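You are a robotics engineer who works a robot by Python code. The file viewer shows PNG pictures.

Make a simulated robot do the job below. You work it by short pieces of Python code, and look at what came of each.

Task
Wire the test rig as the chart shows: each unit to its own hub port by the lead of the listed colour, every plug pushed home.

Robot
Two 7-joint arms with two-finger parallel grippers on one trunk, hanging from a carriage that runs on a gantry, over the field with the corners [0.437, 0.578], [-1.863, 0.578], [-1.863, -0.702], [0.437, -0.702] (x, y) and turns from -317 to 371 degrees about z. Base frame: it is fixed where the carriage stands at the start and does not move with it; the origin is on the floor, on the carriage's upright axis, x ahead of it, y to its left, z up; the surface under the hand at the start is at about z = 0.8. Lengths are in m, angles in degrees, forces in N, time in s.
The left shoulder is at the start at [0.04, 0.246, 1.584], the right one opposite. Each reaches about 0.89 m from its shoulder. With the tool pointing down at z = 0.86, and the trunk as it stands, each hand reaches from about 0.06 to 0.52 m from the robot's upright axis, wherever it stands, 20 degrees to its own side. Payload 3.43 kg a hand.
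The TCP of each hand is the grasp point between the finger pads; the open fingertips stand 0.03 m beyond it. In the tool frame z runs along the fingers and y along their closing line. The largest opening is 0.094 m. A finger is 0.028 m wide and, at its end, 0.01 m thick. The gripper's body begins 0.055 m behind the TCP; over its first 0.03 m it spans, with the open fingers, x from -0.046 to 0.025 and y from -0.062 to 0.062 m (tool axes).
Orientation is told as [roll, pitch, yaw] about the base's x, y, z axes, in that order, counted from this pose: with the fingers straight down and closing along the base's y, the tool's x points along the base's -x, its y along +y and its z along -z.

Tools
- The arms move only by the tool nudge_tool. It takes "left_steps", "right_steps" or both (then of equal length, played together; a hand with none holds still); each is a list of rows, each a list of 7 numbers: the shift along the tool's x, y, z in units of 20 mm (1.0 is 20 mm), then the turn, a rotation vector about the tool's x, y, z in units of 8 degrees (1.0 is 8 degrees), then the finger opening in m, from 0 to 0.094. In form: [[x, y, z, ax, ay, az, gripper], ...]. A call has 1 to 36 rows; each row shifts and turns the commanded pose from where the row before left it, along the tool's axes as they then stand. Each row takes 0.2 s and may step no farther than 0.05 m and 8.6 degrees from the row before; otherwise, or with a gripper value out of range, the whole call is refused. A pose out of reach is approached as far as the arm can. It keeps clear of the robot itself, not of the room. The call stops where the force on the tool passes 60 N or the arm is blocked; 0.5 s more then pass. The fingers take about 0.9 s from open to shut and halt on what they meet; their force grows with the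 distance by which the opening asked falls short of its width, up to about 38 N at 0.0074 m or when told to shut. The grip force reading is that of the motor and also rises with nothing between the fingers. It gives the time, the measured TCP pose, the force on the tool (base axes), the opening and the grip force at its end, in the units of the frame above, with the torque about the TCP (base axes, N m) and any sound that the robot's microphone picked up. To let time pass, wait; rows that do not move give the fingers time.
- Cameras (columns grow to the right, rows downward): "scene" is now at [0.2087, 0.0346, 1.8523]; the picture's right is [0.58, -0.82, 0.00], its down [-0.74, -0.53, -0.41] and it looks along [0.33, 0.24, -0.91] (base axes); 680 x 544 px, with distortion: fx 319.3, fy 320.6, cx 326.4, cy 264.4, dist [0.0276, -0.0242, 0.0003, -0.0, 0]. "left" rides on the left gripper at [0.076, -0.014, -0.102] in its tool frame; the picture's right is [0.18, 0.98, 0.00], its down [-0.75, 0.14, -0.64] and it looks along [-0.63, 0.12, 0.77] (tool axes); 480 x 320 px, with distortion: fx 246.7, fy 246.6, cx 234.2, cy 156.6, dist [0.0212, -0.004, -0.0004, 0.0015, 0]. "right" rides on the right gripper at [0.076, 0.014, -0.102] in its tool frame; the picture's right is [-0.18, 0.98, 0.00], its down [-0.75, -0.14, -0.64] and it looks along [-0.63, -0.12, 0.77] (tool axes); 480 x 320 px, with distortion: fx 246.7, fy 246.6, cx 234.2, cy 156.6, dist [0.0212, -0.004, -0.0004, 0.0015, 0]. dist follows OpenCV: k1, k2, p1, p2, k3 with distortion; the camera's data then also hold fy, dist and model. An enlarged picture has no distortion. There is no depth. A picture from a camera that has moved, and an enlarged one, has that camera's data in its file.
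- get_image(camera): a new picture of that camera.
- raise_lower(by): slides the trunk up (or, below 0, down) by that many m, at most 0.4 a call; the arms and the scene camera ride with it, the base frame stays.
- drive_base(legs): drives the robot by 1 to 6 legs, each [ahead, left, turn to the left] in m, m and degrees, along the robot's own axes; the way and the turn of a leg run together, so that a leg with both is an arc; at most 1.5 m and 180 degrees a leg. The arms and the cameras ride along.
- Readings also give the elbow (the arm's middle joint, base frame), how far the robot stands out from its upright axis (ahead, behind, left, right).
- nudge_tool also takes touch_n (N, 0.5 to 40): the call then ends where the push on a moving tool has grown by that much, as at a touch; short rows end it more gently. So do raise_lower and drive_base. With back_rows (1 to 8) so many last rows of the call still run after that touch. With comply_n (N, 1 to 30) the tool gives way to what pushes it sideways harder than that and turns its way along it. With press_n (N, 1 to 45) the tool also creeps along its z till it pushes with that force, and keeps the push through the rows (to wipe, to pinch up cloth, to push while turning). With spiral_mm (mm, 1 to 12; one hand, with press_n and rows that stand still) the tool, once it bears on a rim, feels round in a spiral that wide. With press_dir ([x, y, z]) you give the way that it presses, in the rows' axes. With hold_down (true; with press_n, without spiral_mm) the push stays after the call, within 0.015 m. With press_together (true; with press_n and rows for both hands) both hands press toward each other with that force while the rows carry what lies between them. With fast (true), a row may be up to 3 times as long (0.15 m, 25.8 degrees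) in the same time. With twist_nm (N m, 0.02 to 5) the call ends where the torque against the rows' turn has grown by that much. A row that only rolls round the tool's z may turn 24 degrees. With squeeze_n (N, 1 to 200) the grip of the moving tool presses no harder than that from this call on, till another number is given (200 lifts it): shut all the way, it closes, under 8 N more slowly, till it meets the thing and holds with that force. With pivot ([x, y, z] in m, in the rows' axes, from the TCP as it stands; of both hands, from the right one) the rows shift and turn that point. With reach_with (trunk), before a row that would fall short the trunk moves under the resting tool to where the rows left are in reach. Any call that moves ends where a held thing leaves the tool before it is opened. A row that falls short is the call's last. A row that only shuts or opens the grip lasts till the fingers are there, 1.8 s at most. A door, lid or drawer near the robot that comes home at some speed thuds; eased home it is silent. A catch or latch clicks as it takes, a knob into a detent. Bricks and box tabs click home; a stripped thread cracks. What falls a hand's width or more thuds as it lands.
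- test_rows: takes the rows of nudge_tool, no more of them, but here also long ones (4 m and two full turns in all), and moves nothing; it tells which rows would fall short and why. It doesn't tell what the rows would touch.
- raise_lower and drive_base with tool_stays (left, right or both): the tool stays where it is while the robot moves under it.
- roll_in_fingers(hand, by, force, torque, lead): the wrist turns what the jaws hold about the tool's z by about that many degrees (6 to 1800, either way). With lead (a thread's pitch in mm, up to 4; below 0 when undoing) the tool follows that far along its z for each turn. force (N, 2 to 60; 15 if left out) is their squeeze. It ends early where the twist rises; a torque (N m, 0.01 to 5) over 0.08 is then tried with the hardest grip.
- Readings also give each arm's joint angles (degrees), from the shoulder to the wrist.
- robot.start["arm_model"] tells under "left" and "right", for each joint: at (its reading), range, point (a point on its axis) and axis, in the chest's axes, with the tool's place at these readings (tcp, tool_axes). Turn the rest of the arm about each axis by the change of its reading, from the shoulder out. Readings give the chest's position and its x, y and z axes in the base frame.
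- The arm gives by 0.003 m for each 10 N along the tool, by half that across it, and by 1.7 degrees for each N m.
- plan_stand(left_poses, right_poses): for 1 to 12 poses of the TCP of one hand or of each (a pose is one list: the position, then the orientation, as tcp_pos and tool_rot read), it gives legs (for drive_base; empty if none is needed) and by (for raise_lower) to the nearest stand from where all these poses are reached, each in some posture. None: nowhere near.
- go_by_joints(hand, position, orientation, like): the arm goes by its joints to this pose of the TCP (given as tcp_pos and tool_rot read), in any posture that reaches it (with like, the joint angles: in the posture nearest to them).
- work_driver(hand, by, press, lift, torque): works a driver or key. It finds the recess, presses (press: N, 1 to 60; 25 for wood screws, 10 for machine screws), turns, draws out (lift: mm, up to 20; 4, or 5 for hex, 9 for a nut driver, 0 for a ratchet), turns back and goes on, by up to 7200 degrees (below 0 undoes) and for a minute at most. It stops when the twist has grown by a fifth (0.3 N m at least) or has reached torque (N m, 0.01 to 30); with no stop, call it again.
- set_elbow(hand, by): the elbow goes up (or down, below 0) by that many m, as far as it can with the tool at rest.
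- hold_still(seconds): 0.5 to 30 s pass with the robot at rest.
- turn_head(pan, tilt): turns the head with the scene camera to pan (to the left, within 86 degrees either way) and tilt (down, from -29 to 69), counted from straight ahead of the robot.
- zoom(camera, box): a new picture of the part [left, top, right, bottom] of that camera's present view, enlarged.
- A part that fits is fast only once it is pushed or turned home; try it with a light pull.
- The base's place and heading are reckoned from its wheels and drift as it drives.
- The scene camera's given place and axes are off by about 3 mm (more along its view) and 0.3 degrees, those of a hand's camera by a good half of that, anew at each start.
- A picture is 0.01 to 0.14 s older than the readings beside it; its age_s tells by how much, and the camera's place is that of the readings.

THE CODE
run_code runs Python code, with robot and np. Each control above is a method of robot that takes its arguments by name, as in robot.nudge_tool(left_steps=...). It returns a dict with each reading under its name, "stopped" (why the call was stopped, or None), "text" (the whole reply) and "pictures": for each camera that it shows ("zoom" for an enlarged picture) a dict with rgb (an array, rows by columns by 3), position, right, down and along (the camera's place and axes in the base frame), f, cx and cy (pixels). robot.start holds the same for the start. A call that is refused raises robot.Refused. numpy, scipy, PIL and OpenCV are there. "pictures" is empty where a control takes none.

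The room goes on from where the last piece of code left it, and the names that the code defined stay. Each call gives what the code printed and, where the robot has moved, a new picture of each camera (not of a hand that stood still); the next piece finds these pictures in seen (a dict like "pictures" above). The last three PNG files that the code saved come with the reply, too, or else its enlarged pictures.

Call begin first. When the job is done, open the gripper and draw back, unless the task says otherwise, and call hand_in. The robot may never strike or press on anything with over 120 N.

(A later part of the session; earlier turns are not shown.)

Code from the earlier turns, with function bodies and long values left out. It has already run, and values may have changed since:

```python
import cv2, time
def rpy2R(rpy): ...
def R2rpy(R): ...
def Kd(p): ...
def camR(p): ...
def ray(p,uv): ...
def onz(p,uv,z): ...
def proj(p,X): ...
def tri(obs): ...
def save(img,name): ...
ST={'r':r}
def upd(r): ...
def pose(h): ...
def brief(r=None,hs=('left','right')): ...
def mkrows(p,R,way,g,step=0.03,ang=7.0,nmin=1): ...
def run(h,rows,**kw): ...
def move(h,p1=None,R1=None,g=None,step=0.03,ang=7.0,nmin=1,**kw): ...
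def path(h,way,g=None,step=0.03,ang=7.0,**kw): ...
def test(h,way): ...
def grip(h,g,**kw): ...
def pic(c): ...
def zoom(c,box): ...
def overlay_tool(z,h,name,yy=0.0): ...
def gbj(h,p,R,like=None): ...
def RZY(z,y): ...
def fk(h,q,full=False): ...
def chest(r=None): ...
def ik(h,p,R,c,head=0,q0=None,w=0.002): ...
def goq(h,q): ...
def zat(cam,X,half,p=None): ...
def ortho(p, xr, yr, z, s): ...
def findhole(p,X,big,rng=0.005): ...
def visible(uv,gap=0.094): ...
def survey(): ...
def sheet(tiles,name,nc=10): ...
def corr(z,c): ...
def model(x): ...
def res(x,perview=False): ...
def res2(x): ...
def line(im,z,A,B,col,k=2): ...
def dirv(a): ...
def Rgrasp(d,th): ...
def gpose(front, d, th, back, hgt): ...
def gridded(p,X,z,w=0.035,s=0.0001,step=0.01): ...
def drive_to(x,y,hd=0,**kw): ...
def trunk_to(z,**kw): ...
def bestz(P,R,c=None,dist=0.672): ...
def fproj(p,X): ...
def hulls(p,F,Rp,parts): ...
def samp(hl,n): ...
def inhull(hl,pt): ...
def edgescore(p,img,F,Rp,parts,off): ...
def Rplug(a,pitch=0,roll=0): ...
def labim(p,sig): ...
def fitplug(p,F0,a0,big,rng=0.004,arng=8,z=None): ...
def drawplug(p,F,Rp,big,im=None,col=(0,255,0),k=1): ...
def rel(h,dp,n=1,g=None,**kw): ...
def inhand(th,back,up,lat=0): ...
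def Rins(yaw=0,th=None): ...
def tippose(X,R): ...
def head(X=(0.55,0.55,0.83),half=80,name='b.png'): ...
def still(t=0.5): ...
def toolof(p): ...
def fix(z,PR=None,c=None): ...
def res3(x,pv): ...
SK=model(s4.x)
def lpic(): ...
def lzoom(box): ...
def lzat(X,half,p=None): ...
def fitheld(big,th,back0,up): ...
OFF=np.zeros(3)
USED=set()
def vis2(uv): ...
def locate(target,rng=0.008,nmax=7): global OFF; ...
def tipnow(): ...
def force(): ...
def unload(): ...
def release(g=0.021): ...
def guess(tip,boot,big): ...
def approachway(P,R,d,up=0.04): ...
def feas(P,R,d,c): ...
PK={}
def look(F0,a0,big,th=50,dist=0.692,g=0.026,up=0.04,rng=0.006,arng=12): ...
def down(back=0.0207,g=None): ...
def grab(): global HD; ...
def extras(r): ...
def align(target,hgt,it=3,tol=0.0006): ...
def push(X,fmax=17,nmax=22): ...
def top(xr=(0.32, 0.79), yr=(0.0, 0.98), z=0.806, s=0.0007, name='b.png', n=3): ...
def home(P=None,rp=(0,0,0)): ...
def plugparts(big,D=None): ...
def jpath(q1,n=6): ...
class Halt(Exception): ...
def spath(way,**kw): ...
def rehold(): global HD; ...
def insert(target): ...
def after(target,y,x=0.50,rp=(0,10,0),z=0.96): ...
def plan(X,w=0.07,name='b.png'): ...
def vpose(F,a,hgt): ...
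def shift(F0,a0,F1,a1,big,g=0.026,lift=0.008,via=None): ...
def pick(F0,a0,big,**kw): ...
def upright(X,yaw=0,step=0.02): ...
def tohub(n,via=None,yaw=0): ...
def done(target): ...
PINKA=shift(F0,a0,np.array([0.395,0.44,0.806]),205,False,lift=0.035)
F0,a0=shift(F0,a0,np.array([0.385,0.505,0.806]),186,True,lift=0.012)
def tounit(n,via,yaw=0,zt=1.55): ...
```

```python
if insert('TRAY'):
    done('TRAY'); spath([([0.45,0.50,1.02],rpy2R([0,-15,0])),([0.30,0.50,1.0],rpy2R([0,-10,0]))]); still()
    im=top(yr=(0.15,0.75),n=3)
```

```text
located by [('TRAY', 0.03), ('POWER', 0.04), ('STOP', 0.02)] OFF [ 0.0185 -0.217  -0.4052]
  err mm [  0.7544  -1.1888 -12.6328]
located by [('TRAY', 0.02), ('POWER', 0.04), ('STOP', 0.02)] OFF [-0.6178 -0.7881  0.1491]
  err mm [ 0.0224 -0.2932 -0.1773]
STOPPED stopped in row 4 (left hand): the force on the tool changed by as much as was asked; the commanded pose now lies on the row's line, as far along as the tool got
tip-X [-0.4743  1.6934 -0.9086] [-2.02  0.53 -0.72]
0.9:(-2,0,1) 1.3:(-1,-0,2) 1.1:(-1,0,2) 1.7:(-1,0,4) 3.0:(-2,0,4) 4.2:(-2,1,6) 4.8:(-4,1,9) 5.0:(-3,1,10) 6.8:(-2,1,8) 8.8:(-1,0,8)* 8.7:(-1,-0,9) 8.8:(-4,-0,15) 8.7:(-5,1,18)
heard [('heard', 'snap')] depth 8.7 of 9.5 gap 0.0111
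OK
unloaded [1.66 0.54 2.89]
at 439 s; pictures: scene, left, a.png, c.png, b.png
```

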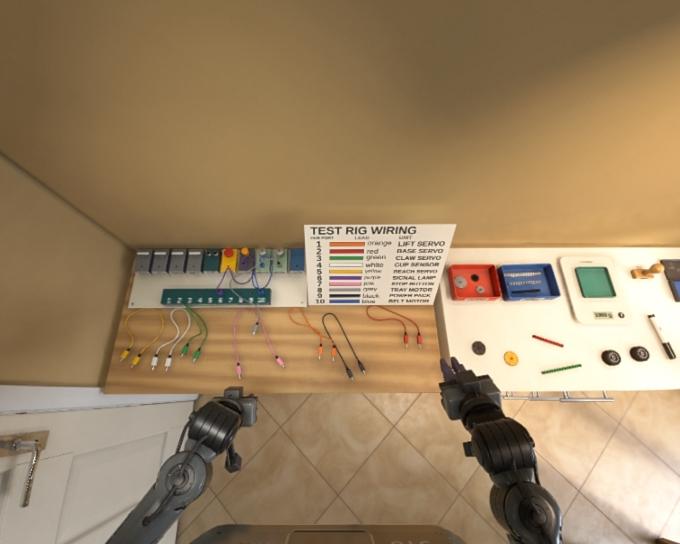

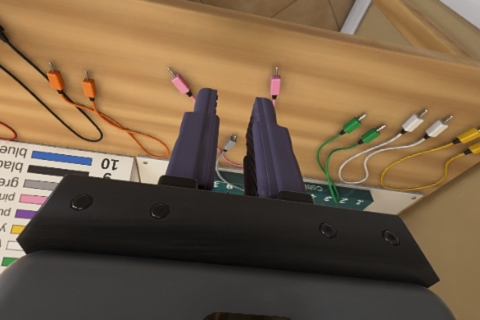

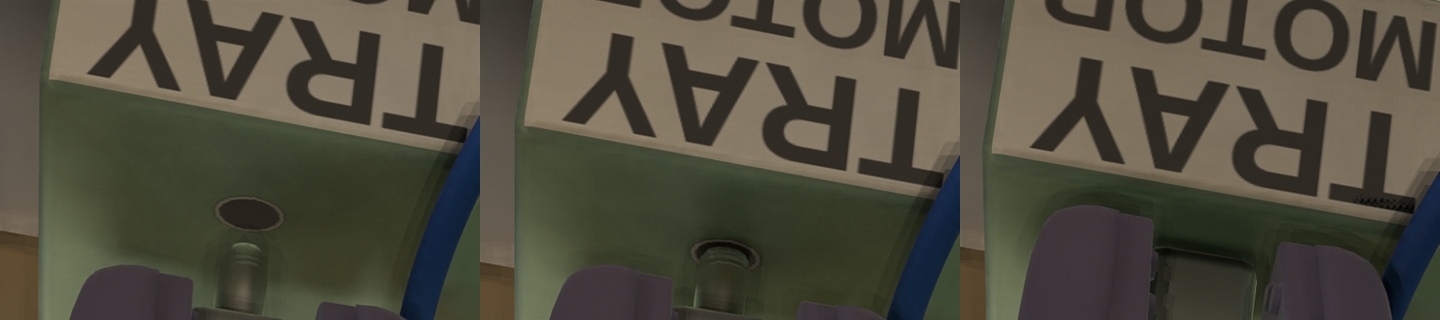

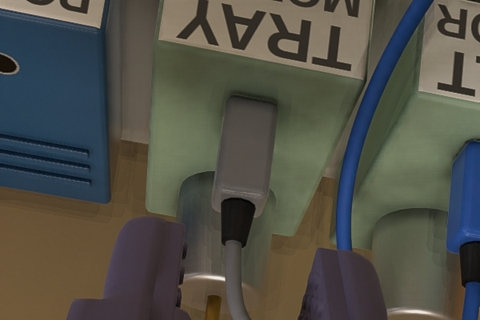

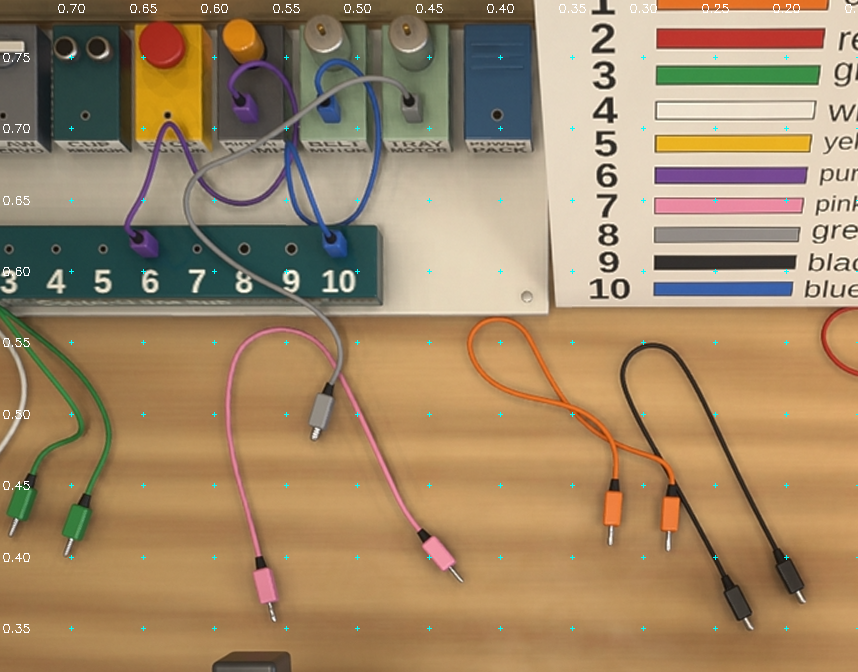

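```python
def shift(F0,a0,F1,a1,big,g=0.026,lift=0.008,via=None,hgt=0.002):
    P,R=vpose(F0,a0,0.045); spath([(P,R)],g=g,step=0.025); still()
    z=lzat(F0-dirv(a0)*0.01,56); F,a,sc=fitplug(z,F0,a0,big,rng=0.004); print('fit',F,round(a,1),round(sc,2)); save(drawplug(z,F,Rplug(a),big),'a.png')
    if np.linalg.norm((F-F0)[:2])>0.007 or sc<1.5: raise Halt('fit')
    P,R=vpose(F,a,hgt); spath([(P+[0,0,0.018],R)],step=0.015); spath([(P,R)],step=0.005,touch_n=6)
    r=grip('left',0.0); r=still(); print('gap',r['left_finger_gap'])
    if not 0.0095<r['left_finger_gap']<0.0125: raise Halt('no plug')
    P1,R1=vpose(F1,a1,hgt)
    way=[(P+[0,0,lift],R)]+([] if via is None else [(np.array(via),R)])+[(P1+[0,0,lift],R1)]
    r=path('left',way,step=0.005,ang=4,touch_n=3.5); r=still(); print('pull',force())
    p_,R_=pose('left'); r=move('left',np.r_[p_[:2],P1[2]-0.0005],R_,step=0.003); still()
    grip('left',g); r=rel('left',[0,0,0.05],n=4); still()
    d=R_[:,0]; a2=np.degrees(np.arctan2(d[1],d[0]))%360
    F=np.r_[(p_+d*0.012)[:2],0.806]
    z=lzat(F-d*0.01,70); F,a2,sc=fitplug(z,F,a2,big,rng=0.008,arng=12); print('now',F,round(a2,1),round(sc,2)); save(drawplug(z,F,Rplug(a2),big),'d.png')
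    return F,a2
def pick(F0,a0,big,**kw):
    if not look(F0,a0,big,**kw): raise Halt('look')
    if PK['sc']<1.5: raise Halt('poor fit')
    if not down(): raise Halt('down')
    grab()
    if not 0.0098<ST['r']['left_finger_gap']<0.0118: raise Halt('gap')
spath([([0.45,0.53,0.96],rpy2R([0,0,0]))])
F0,a0=guess((0.482,0.531),(0.522,0.518),True)
F0,a0=shift(F0,a0,np.array([0.415,0.525,0.806]),182,True,lift=0.012,hgt=0.0048); print(F0,a0)
z=head((0.58,0.52,0.83),70,'b.png')
```

```text
fit [0.4924 0.5303 0.806 ] 162.6 2.47
gap 0.0108
pull [ 0.15 -0.18 -0.31]
now [0.4259 0.5252 0.806 ] 164.0 0.48
[0.4259 0.5252 0.806 ] 164.00463385585766
at 455 s; pictures: scene, left, a.png, d.png, b.png
```

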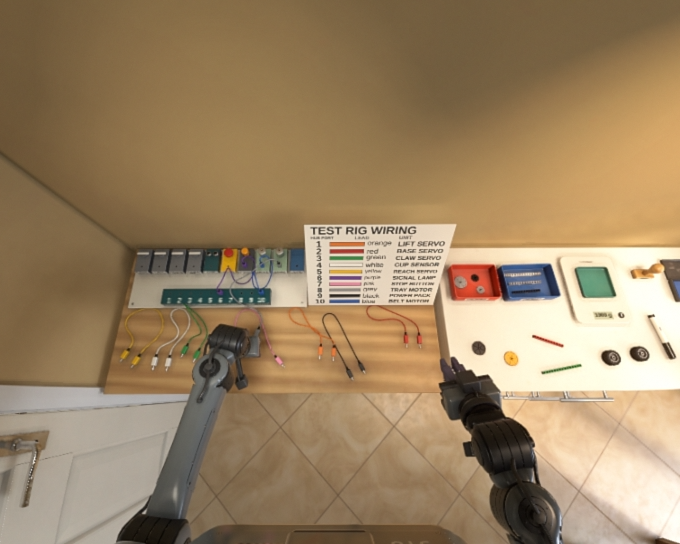

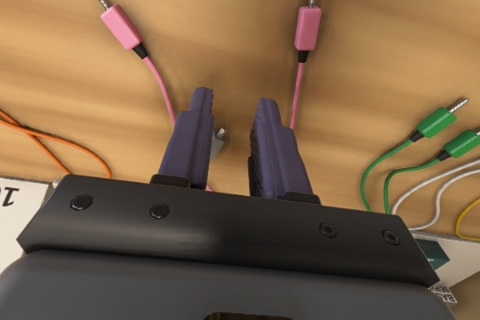

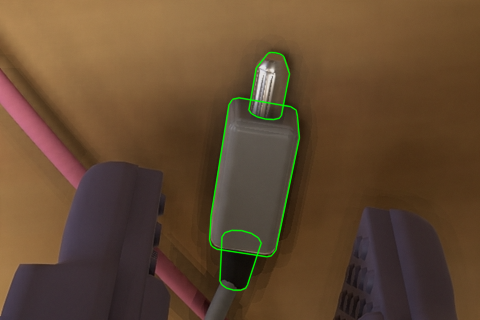

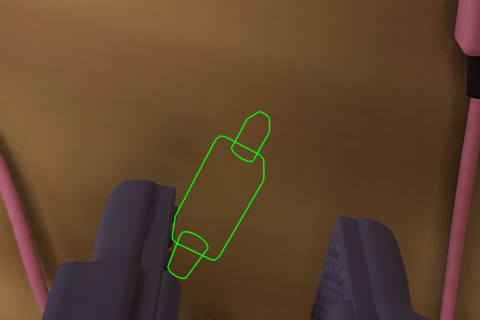

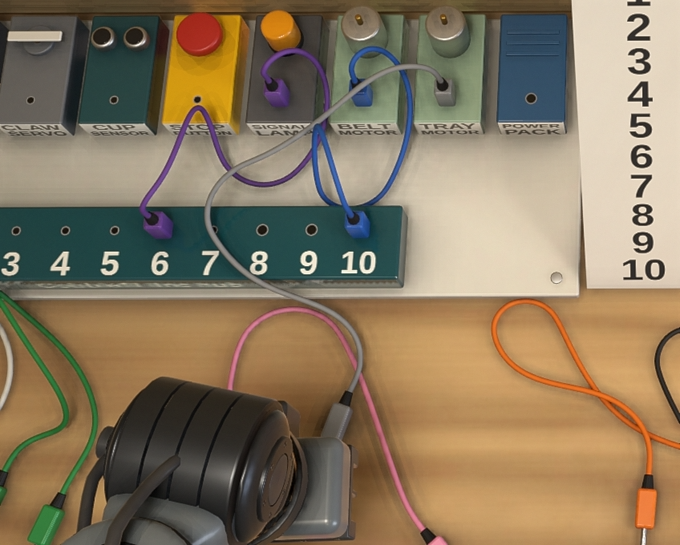

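```python
spath([([0.49,0.52,0.92],rpy2R([0,10,-10]))],g=0.05); still()
plan([0.49,0.52],w=0.05)
```

```text
at 456 s; pictures: scene, left, b.png
```

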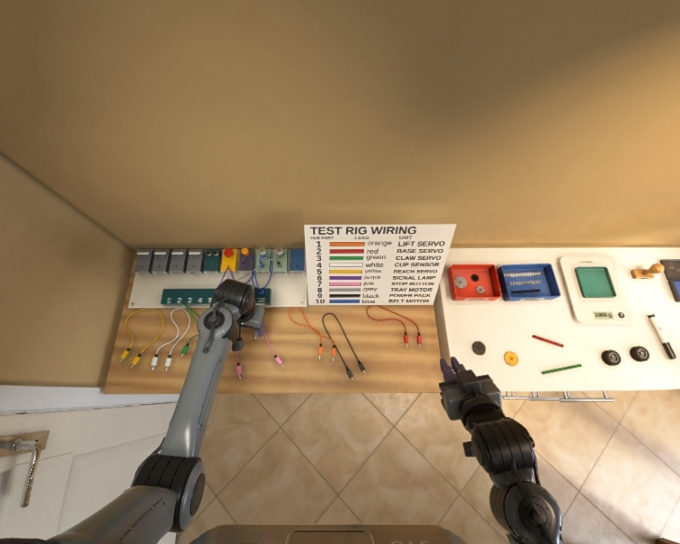

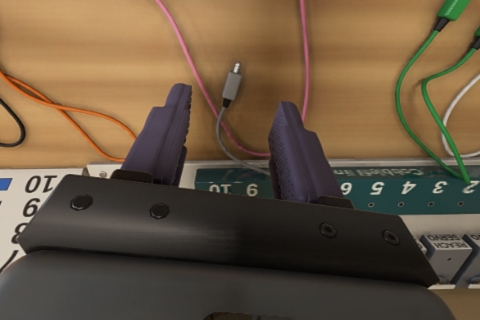

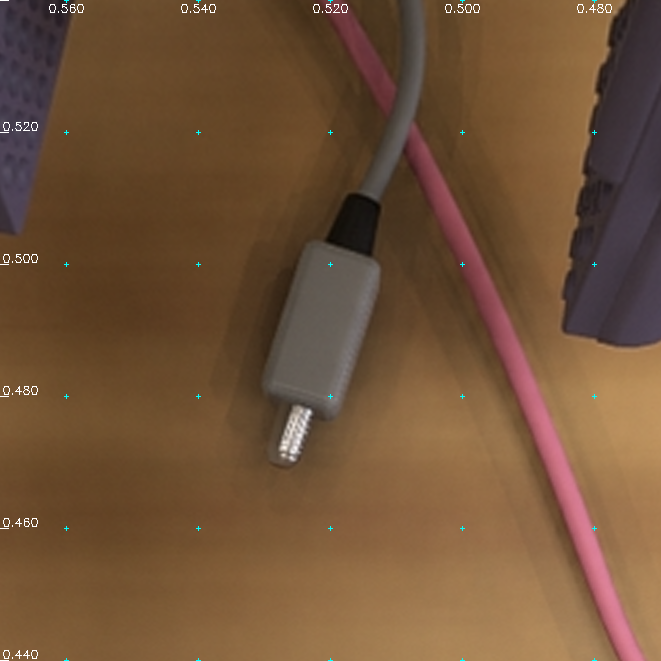

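```python
def boxpts(x,y,z,s=0.005):
    g=[np.linspace(a,b,max(2,int((b-a)/s)+1)) for a,b in (x,y,z)]
    return np.stack(np.meshgrid(*g,indexing='ij'),-1).reshape(-1,3)
_b=[boxpts((-0.026,0.026),(-0.064,0.064),(-0.11,-0.055)),boxpts((-0.047,-0.025),(-0.022,0.022),(-0.1,-0.06)),boxpts((0.07,0.106),(-0.034,0.002),(-0.135,-0.096))]
c_=boxpts((-0.036,0.036),(-0.036,0.036),(-0.15,-0.11)); _b.append(c_[np.hypot(c_[:,0],c_[:,1])<0.037])
c_=boxpts((-0.055,0.055),(-0.055,0.055),(-0.245,-0.135),0.008); _b.append(c_[np.linalg.norm(c_-[0,0,-0.19],axis=1)<0.056])
GP=np.vstack(_b)
def dbox(X,lo,hi): return np.linalg.norm(np.maximum(np.maximum(np.array(lo)-X,X-np.array(hi)),0),axis=1).min()
def clear(P,R):
    X=P+GP@R.T; o={}
    o['hub']=dbox(X,(0.573,0.477,0),(0.627,0.824,0.834)); o['units']=dbox(X,(0.681,0.377,0),(0.77,0.93,0.84)); o['tops']=dbox(X,(0.72,0.44,0),(0.77,0.93,0.876))
    o['plugs']=min([dbox(X,SK[n]-[0.006,0.006,0.01],SK[n]+[0.006,0.006,0.036]) for n in USED])
    n=np.array([-0.755,0,0.656]); dd=(X-[0.572,0,0.80])@n; dy=np.maximum(X[:,1]-0.365,0); o['chart']=np.hypot(np.maximum(dd,0),dy).min()
    o['wall']=min(0.975-X[:,1].max(),0.778-X[:,0].max())
    return {k:round(float(v)*1000) for k,v in o.items()}
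F0,a0=guess((0.4695,0.527),(0.510,0.515),True); d=dirv(a0)
for th in (50,46,43):
    P,R=gpose(F0,d,th,0.021,0)
    for cx,cy in ((0.109,0.304),(0.123,0.25)):
        c=np.array([cx,cy,0]); c[2]=bestz(P,R,c,0.694); print(th,c,clear(P,R),ik('left',P,R,c)[0],feas(P,R,d,c)[:100])
```

```text
50 [0.109  0.304  1.4246] {'hub': 0, 'units': 61, 'tops': 48, 'plugs': 0, 'chart': 61, 'wall': 72} [  33.   -3.  -12.   28.   -4. -111.   -2.] every row is in reach
50 [0.123  0.25   1.4446] {'hub': 0, 'units': 61, 'tops': 48, 'plugs': 0, 'chart': 61, 'wall': 72} [  31.    1.  -11.   28.   -5. -108.   -5.] every row is in reach
46 [0.109  0.304  1.4468] {'hub': 5, 'units': 70, 'tops': 63, 'plugs': 0, 'chart': 69, 'wall': 82} [  31.   -3.  -12.   28.   -4. -105.   -3.] every row is in reach
46 [0.123  0.25   1.4657] {'hub': 5, 'units': 70, 'tops': 63, 'plugs': 0, 'chart': 69, 'wall': 82} [  29.    2.  -11.   28.   -5. -102.   -6.] every row is in reach
43 [0.109  0.304  1.4631] {'hub': 9, 'units': 75, 'tops': 74, 'plugs': 0, 'chart': 76, 'wall': 90} [  30.   -3.  -12.   28.   -3. -101.   -3.] every row is in reach
43 [0.123  0.25   1.4812] {'hub': 9, 'units': 75, 'tops': 74, 'plugs': 0, 'chart': 76, 'wall': 90} [ 28.   2. -11.  28.  -5. -98.  -6.] every row is in reach
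at 456 s; pictures: scene
```

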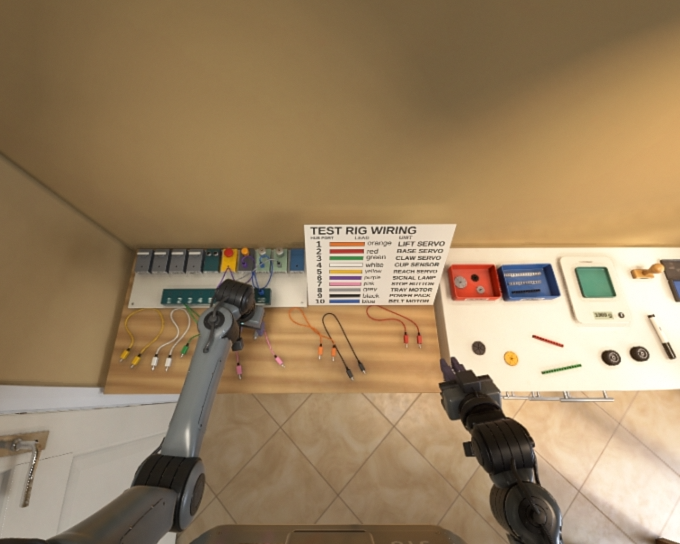

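```python
spath([([0.43,0.46,0.92],rpy2R([0,0,10]))],g=0.026)
F0,a0=guess((0.384,0.427),(0.418,0.456),False)
PINKA=shift(F0,a0,np.array([0.425,0.39,0.806]),225,False,lift=0.008); print(PINKA)
spath([([0.49,0.52,0.92],rpy2R([0,10,-10]))],g=0.05); still()
plan([0.49,0.52],w=0.05)
```

```text
fit [0.3977 0.439  0.806 ] 221.3 2.81
gap 0.0107
pull [ 0.16 -0.14 -0.59]
now [0.4252 0.3899 0.806 ] 228.5 2.82
(array([0.4252, 0.3899, 0.806 ]), np.float64(228.5193580794934))
at 473 s; pictures: scene, a.png, d.png, b.png
```

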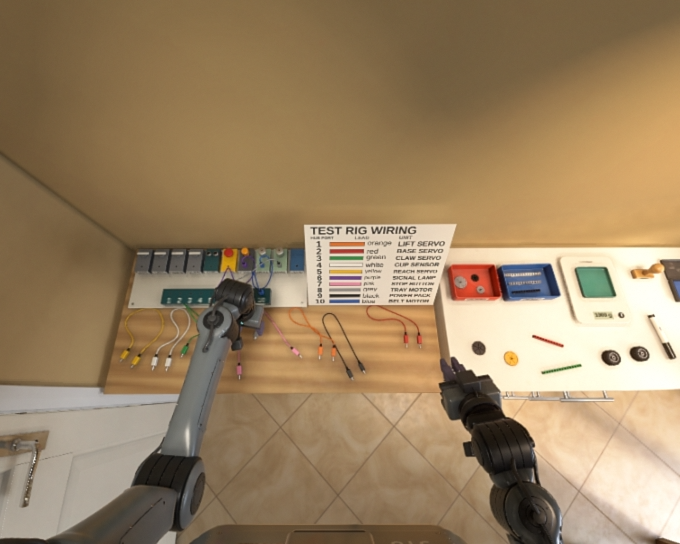

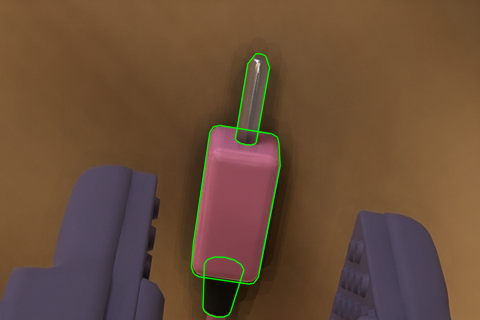

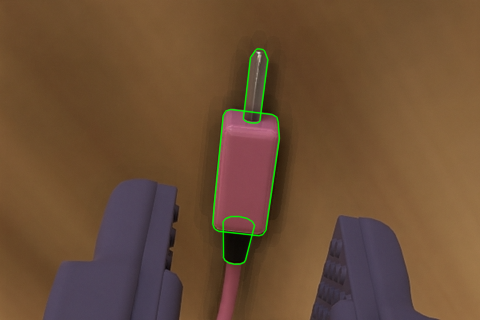

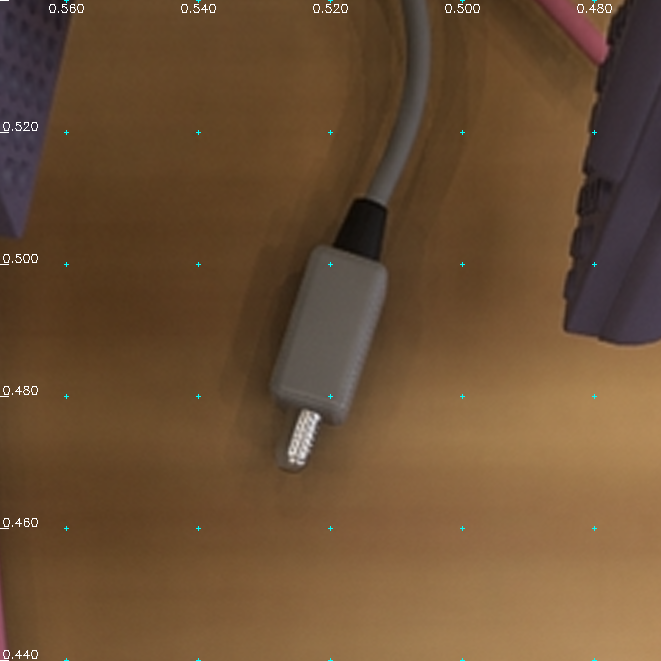

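```python
F0,a0=guess((0.4688,0.526),(0.5095,0.5138),True); d=dirv(a0)
def backfor(th): return 0.028*np.cos(np.radians(th))+0.0025
for th in (40,37,34):
    P,R=gpose(F0,d,th,backfor(th),0)
    c=chest()[0].copy(); c[2]=bestz(P,R,c,0.69); print(th,c,clear(P,R),ik('left',P,R,c)[0],feas(P,R,d,c)[:100])
    Ft,Rt=inhand(th,backfor(th),0.0052); R1=rpy2R([0,-(90-th),0]); P1=SK['h8']-R1@Ft
    print('   at port',clear(P1,R1),'lowest',(P1+GP@R1.T)[:,2].min(),ik('left',P1,R1,np.array([0.109,0.304,1.5]))[0])
```

```text
40 [0.1098 0.3036 1.4718] {'hub': 14, 'units': 79, 'tops': 84, 'plugs': 1, 'chart': 82, 'wall': 97} [  28.   -2.  -12.   32.   -4. -100.   -3.] every row is in reach
   at port {'hub': 68, 'units': 147, 'tops': 165, 'plugs': 69, 'chart': 169, 'wall': 210} lowest 0.8469611224344882 [-10.   5.  -2.  77.  -0. -16.   6.]
37 [0.1098 0.3036 1.4865] {'hub': 18, 'units': 85, 'tops': 94, 'plugs': 5, 'chart': 90, 'wall': 105} [ 27.  -2. -12.  32.  -3. -96.  -3.] every row is in reach
   at port {'hub': 66, 'units': 149, 'tops': 169, 'plugs': 69, 'chart': 168, 'wall': 214} lowest 0.8388001983737373 [-10.   5.  -3.  75.   0. -12.   5.]
34 [0.1098 0.3036 1.5008] {'hub': 22, 'units': 91, 'tops': 105, 'plugs': 11, 'chart': 98, 'wall': 114} [ 26.  -2. -12.  32.  -3. -92.  -3.] every row is in reach
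   at port {'hub': 64, 'units': 150, 'tops': 172, 'plugs': 70, 'chart': 167, 'wall': 218} lowest 0.8306328215431804 [-11.   5.  -3.  74.   0.  -7.   5.]
at 473 s; pictures: scene
```

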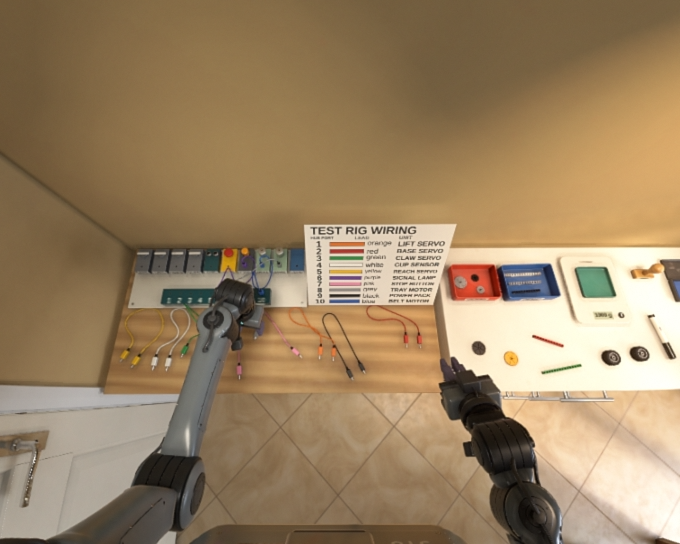

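```python
def pick(F0,a0,big,th=50,**kw):
    if not look(F0,a0,big,th=th,**kw): raise Halt('look')
    if PK['sc']<1.5: raise Halt('poor fit')
    P,R=gpose(PK['F'],dirv(PK['a']),th,backfor(th),0); cl=clear(P,R); print(cl)
    if min(cl.values())<4: raise Halt('clearance')
    if not down(back=backfor(th)): raise Halt('down')
    grab()
    if not 0.0098<ST['r']['left_finger_gap']<0.0118: raise Halt('gap')
pick(F0,a0,True,th=35,dist=0.688)
```

```text
left p [0.5021 0.5159 0.872 ] rot [-0.2, 34.6, -17.1] F [0.02, -0.1, -0.17] M [0.01, -0.03, 0.0] gap 0.0259 0.0 q [24.8, -0.8, -10.6, 34.1, -11.6, -93.1, 3.8] elb [0.3211, 0.5437, 1.2456]
  base [0.1052, 0.3062, -0.1] chest [0.1098, 0.3038, 1.5387] t 475.9 STOP: None
   stops so far 2
fit [0.4776 0.524  0.806 ] 162.3 2.46
{'hub': 21, 'units': 89, 'tops': 102, 'plugs': 9, 'chart': 95, 'wall': 112}
corner [0.5019 0.5168 0.7993] F [-0.14 -0.13 -0.06] touch
fit [0.4775 0.5241 0.8053] 162.4 2.25 back 25.5 side -0.4
gap 0.0109 38.0 [-0.11 -0.27  0.31]
gap 0.0109 [ 0.27 -0.53 -0.04] th 35.100496666899446
held: back 25.6 lat -0.3 score 0.56
at 484 s; pictures: scene, right, left, a.png, b.png, c.png
```

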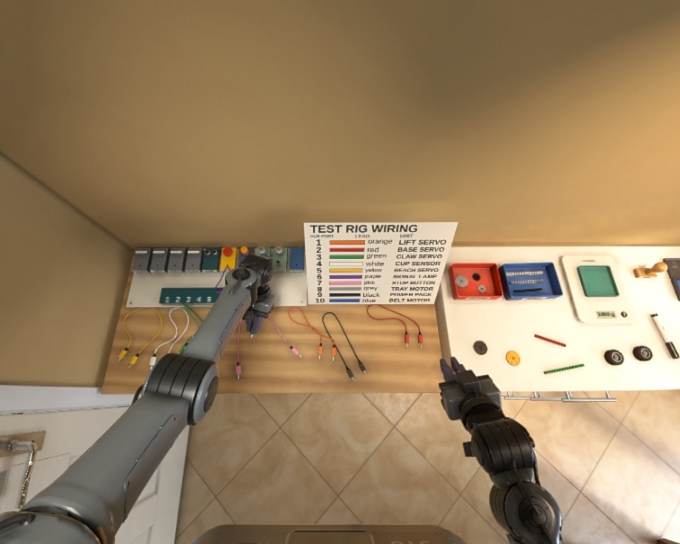

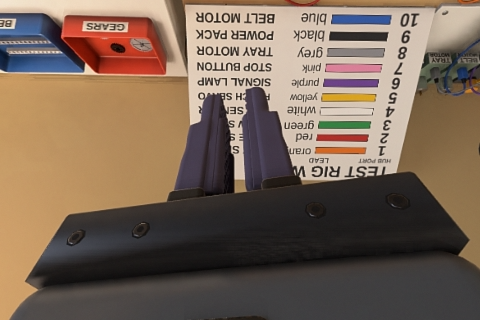

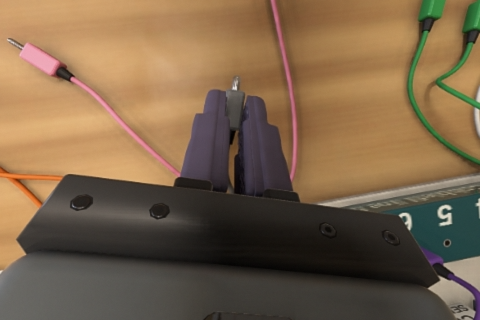

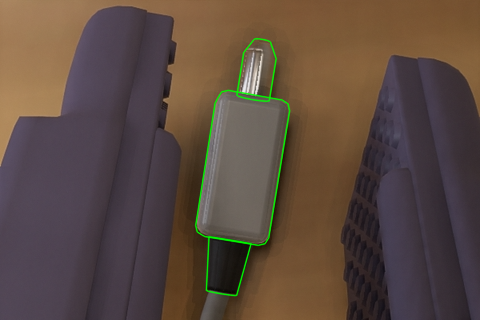

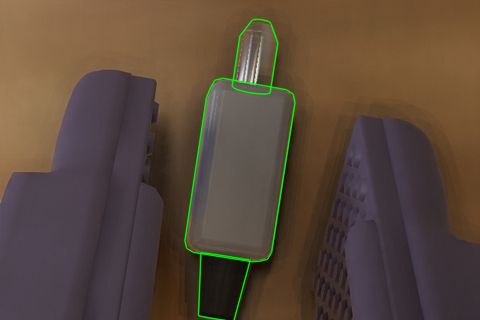

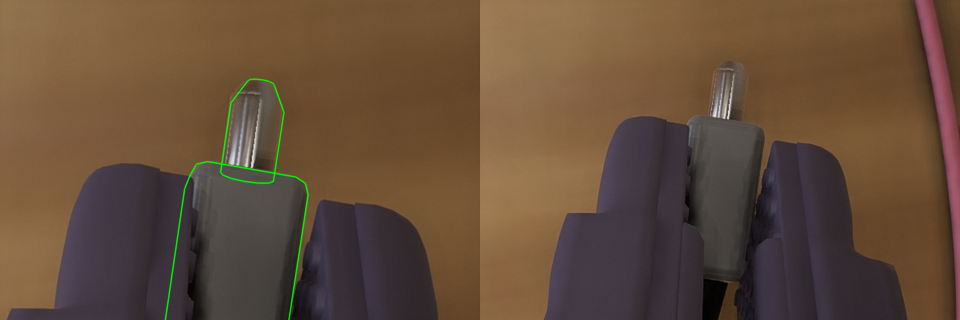

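```python
tohub('h8',via=[0.54,0.56,0.96])
```

```text
tip min z on the way 0.844
left p [0.5837 0.5711 0.8928] rot [-0.7, -55.2, 0.4] F [0.07, -0.23, 0.07] M [0.01, -0.04, 0.04] gap 0.0109 38.3 q [-9.5, 6.9, -6.1, 71.8, 2.5, -6.8, 8.9] elb [0.1263, 0.5864, 1.1973]
  base [0.1052, 0.3062, -0.1] chest [0.1094, 0.3031, 1.5366] t 495.3 STOP: None
   stops so far 2
held: back 25.6 lat -0.4 score 0.67
at 495 s; pictures: scene, left, a.png, b.png
```

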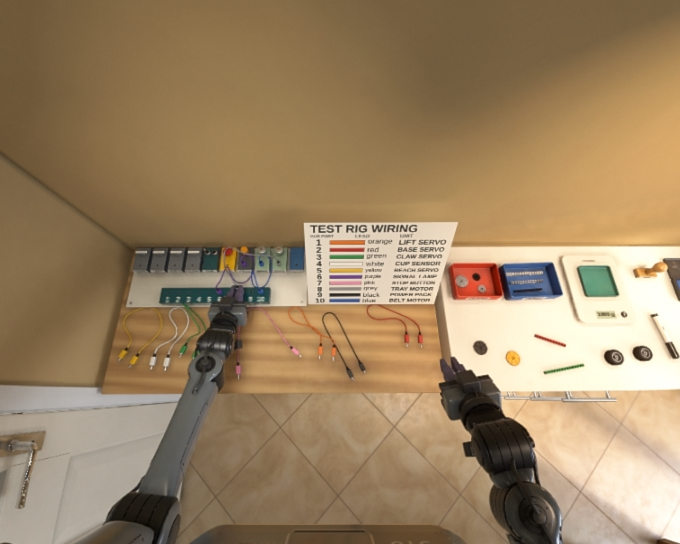

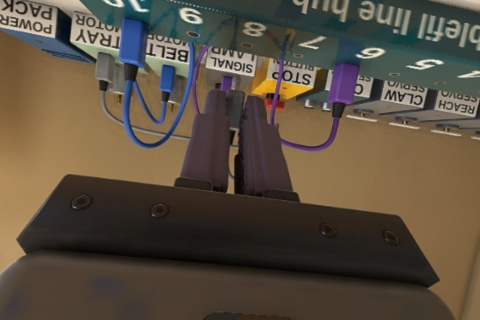

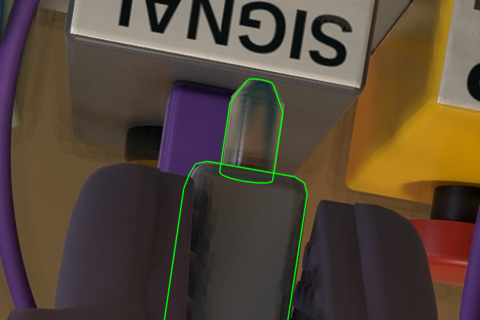

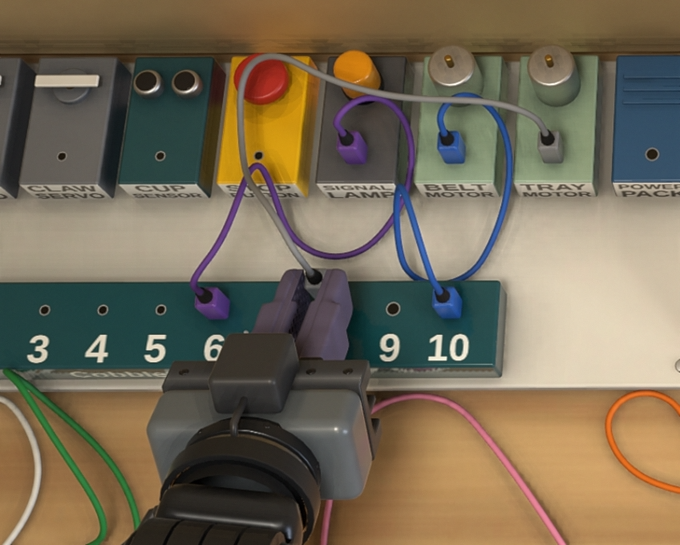

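```python
if insert('h8'): done('h8'); head((0.63,0.57,0.83),60,'b.png')
```

```text
located by [('h8', 0.1), ('h9', 0.22), ('h7', 0.14), ('h5', 0.01), ('STOP', 0.16), ('h4', 0.06)] OFF [-0.7498  0.0727  0.0226]
  err mm [ -1.4546   2.6883 -13.9875]
located by [('h8', 0.06), ('h9', 0.16), ('h7', 0.03), ('h5', 0.06), ('STOP', 0.16), ('h4', 0.04)] OFF [ 0.1354  0.8609 -0.6374]
  err mm [-0.4714  0.8174  0.3458]
located by [('h8', 0.11), ('h9', 0.17), ('h7', 0.05), ('h5', 0.06), ('STOP', 0.2), ('h4', 0.06)] OFF [ 0.0014 -0.5756 -0.5361]
  err mm [-0.4157 -0.1193 -0.6646]
tip-X [ 0.1292 -0.6226 -2.0871] [-1.03 -1.92  2.78]
1.3:(0,-1,4) 1.9:(-1,-1,4) 3.2:(-2,-1,6) 3.4:(-1,-1,7) 4.3:(-4,-1,9) 7.4:(-2,-2,8) 8.9:(-1,-1,8)* 9.0:(-2,-1,9) 8.9:(-3,-2,14) 8.7:(-5,-2,19)
heard [('heard', 'snap')] depth 8.7 of 9.5 gap 0.0108
OK
unloaded [ 2.77 -0.23  0.83]
at 518 s; pictures: scene, left, a.png, c.png, b.png
```

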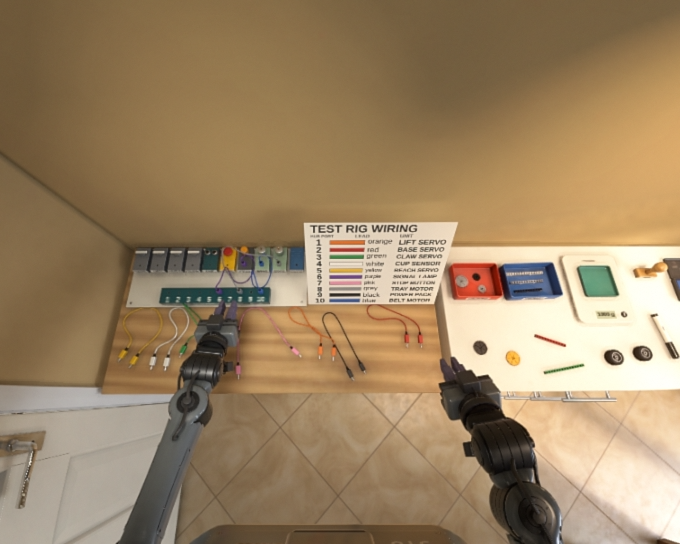

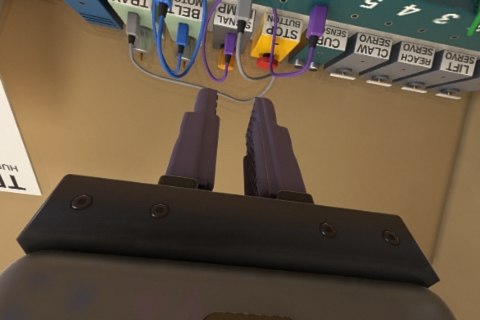

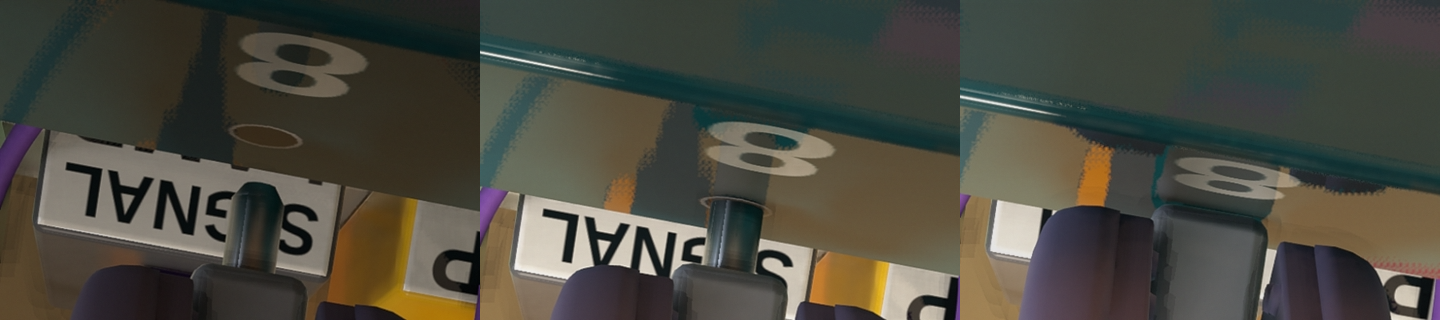

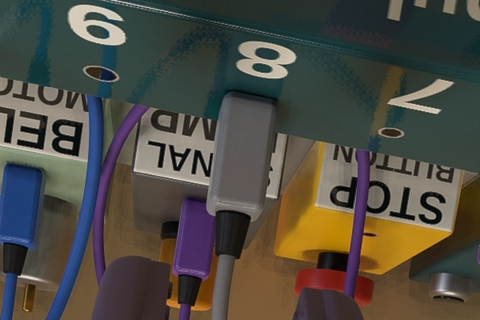

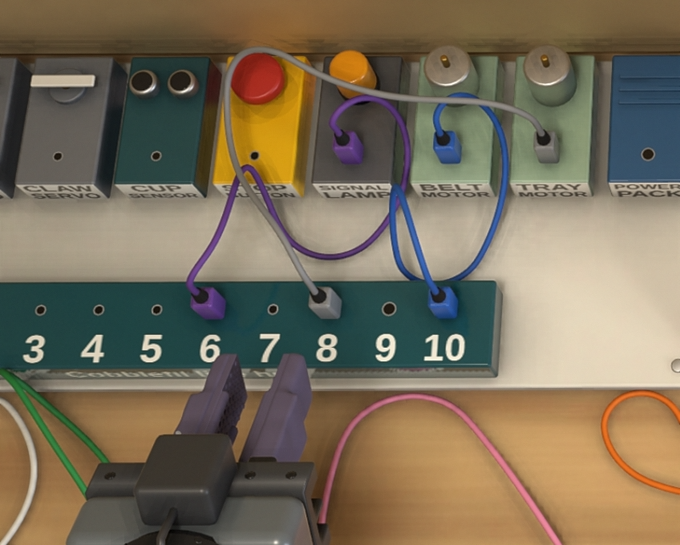

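```python
spath([([0.55,0.60,1.0],rpy2R([0,-30,0])),([0.66,0.64,1.0],rpy2R([0,5,0]))],g=0.094); still()
W1=lzat([0.68,0.62,0.87],110); save(cv2.resize(W1['rgb'],None,fx=1.5,fy=1.5),'a.png')
spath([([0.68,0.72,0.98],rpy2R([-15,0,-60]))]); still(); brief(hs=['left'])
W2=lzat([0.68,0.62,0.87],110); save(cv2.resize(W2['rgb'],None,fx=1.5,fy=1.5),'b.png')
```

```text
Traceback (most recent call last):
  File "code72", line 4, in <module>
    spath([([0.68,0.72,0.98],rpy2R([-15,0,-60]))]); still(); brief(hs=['left'])
    ~~~~~^^^^^^^^^^^^^^^^^^^^^^^^^^^^^^^^^^^^^^^^^
  File "code50", line 5, in spath
    if 'every row' not in t: raise Halt(t)
                             ^^^^^^^^^^^^^
Halt: left hand would fall short: row 4 (row 4: the arm is stretched; short by 0.006 m and 4.0 degrees; the last pose is in reach with the trunk moved by -0.15 m; with reach_with the robot looks for a place from which the rows are in reach)
at 521 s; pictures: scene, left, a.png
```

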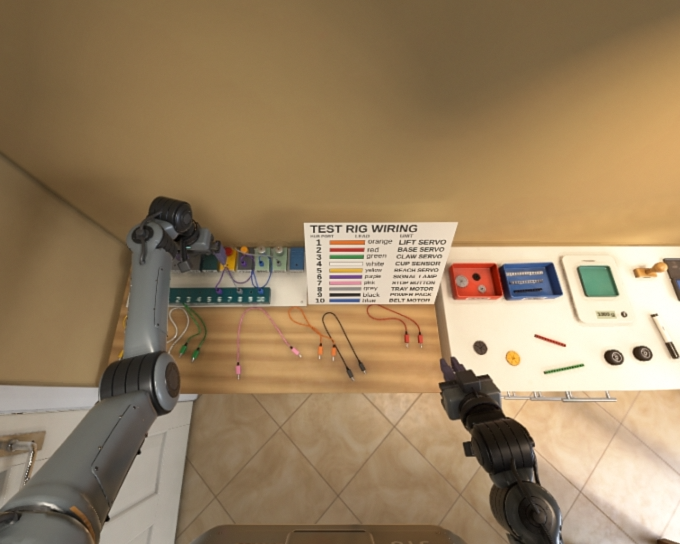

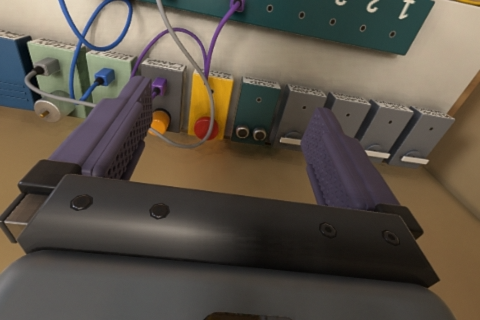

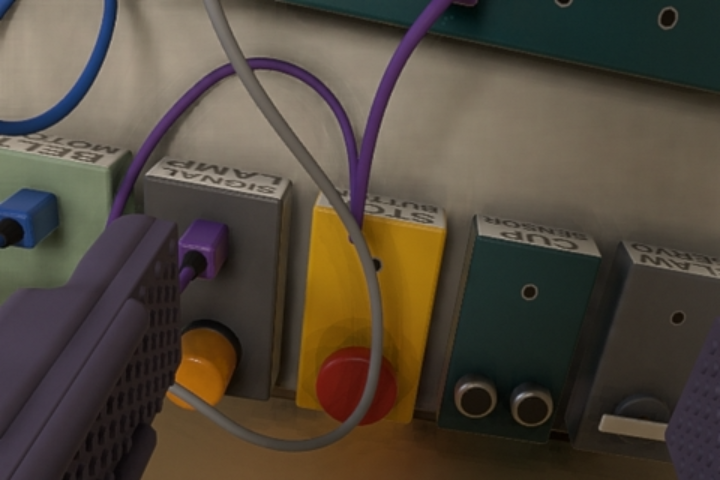

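```python
spath([([0.45,0.48,0.99],rpy2R([0,0,20]))],g=0.026)
pick(PINKA[0],PINKA[1],False)
```

```text
left p [0.4474 0.4148 0.8712] rot [-0.7, 49.8, 47.7] F [-0.2, 0.1, 0.01] M [-0.03, 0.0, 0.02] gap 0.0263 0.1 q [23.4, -6.2, 34.0, 23.0, -28.2, -85.6, 52.9] elb [0.3082, 0.5313, 1.2547]
  base [0.1052, 0.3062, -0.1] chest [0.1084, 0.3028, 1.5604] t 528.6 STOP: None
   stops so far 2
fit [0.4253 0.3895 0.806 ] 228.6 2.62
{'hub': 45, 'units': 122, 'tops': 136, 'plugs': 49, 'chart': 78, 'wall': 179}
corner [0.4395 0.4047 0.7998] F [0.05 0.26 0.31] touch
fit [0.4257 0.3888 0.8058] 228.7 2.5 back 21.0 side -0.1
gap 0.0107 37.8 [-0.39  0.42  0.81]
gap 0.0107 [-0.12  0.06  0.  ] th 50.199999999999996
held: back 19.9 lat -0.2 score 0.90
at 537 s; pictures: scene, right, left, a.png, b.png, c.png
```

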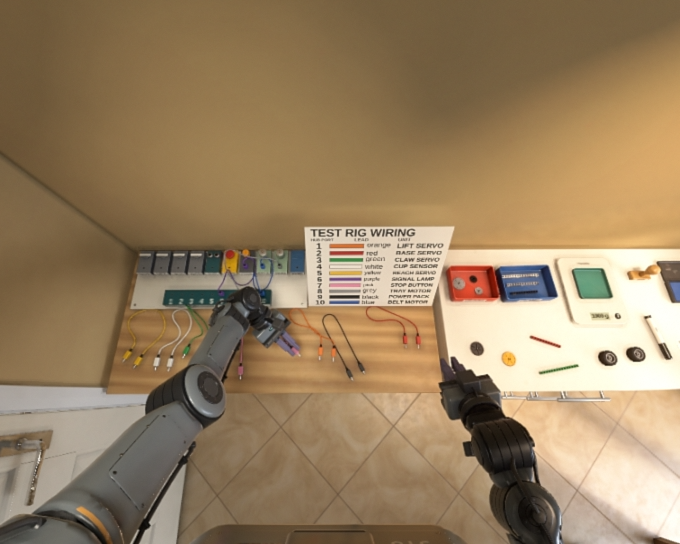

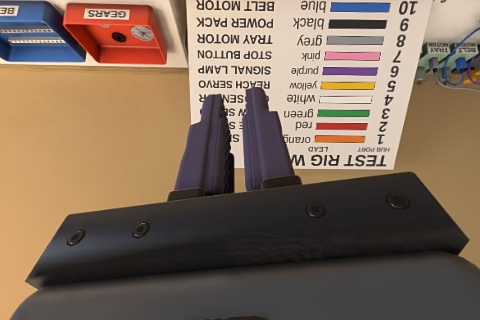

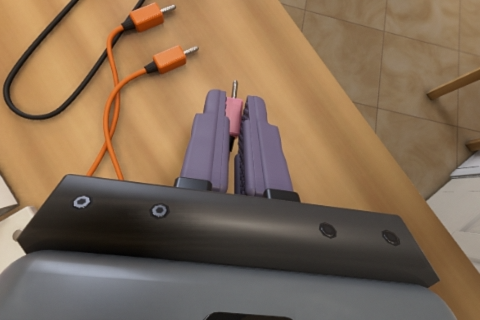

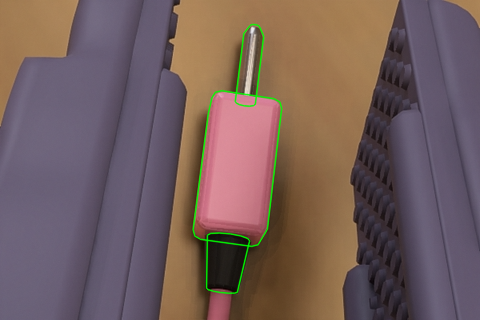

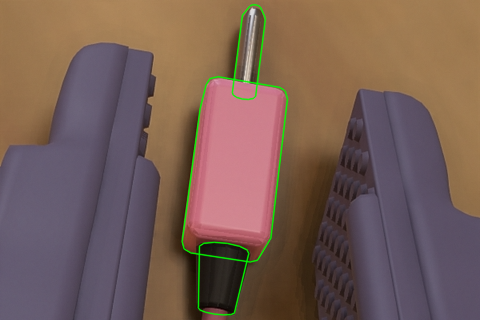

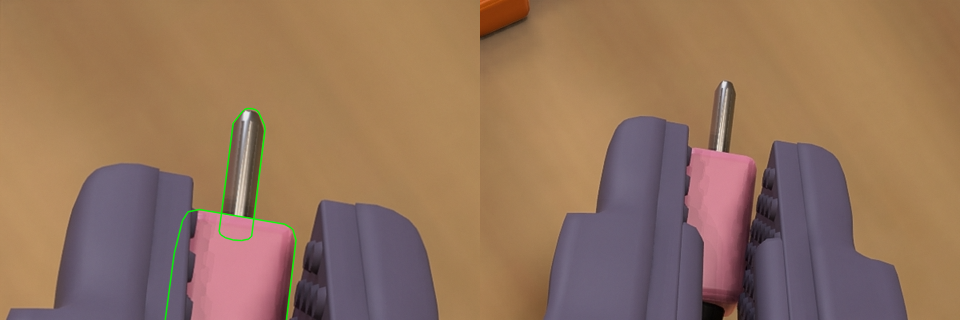

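```python
upright([0.52,0.60,0.96])
X=SK['STOP']+OFF
spath([tippose([0.63,0.665,0.95],Rins()),tippose(X+[-0.005,0.04,0.075],Rins()),tippose(X+[0,0.04,0.02],Rins())],step=0.012); still()
save(lpic()['rgb'],'c.png')
spath([tippose(X+[0,0,0.016],Rins())],step=0.005,touch_n=5); still(); brief(hs=['left'])
save(rehold(),'a.png'); head((0.58,X[1],0.83),75,'b.png')
```

```text
tip min z on the way 0.816
left p [0.6777 0.6271 0.8979] rot [0.0, -39.6, -0.4] F [-0.02, 0.01, 0.07] M [-0.01, 0.04, 0.0] gap 0.0107 38.0 q [13.9, 9.2, -1.9, 46.0, -8.0, -19.6, 8.3] elb [0.2605, 0.6018, 1.2533]
  base [0.1052, 0.3062, -0.1] chest [0.1103, 0.304, 1.5693] t 552.3 STOP: None
   stops so far 2
held: back 19.8 lat -0.2 score 0.57
at 552 s; pictures: scene, right, left, c.png, a.png, b.png
```

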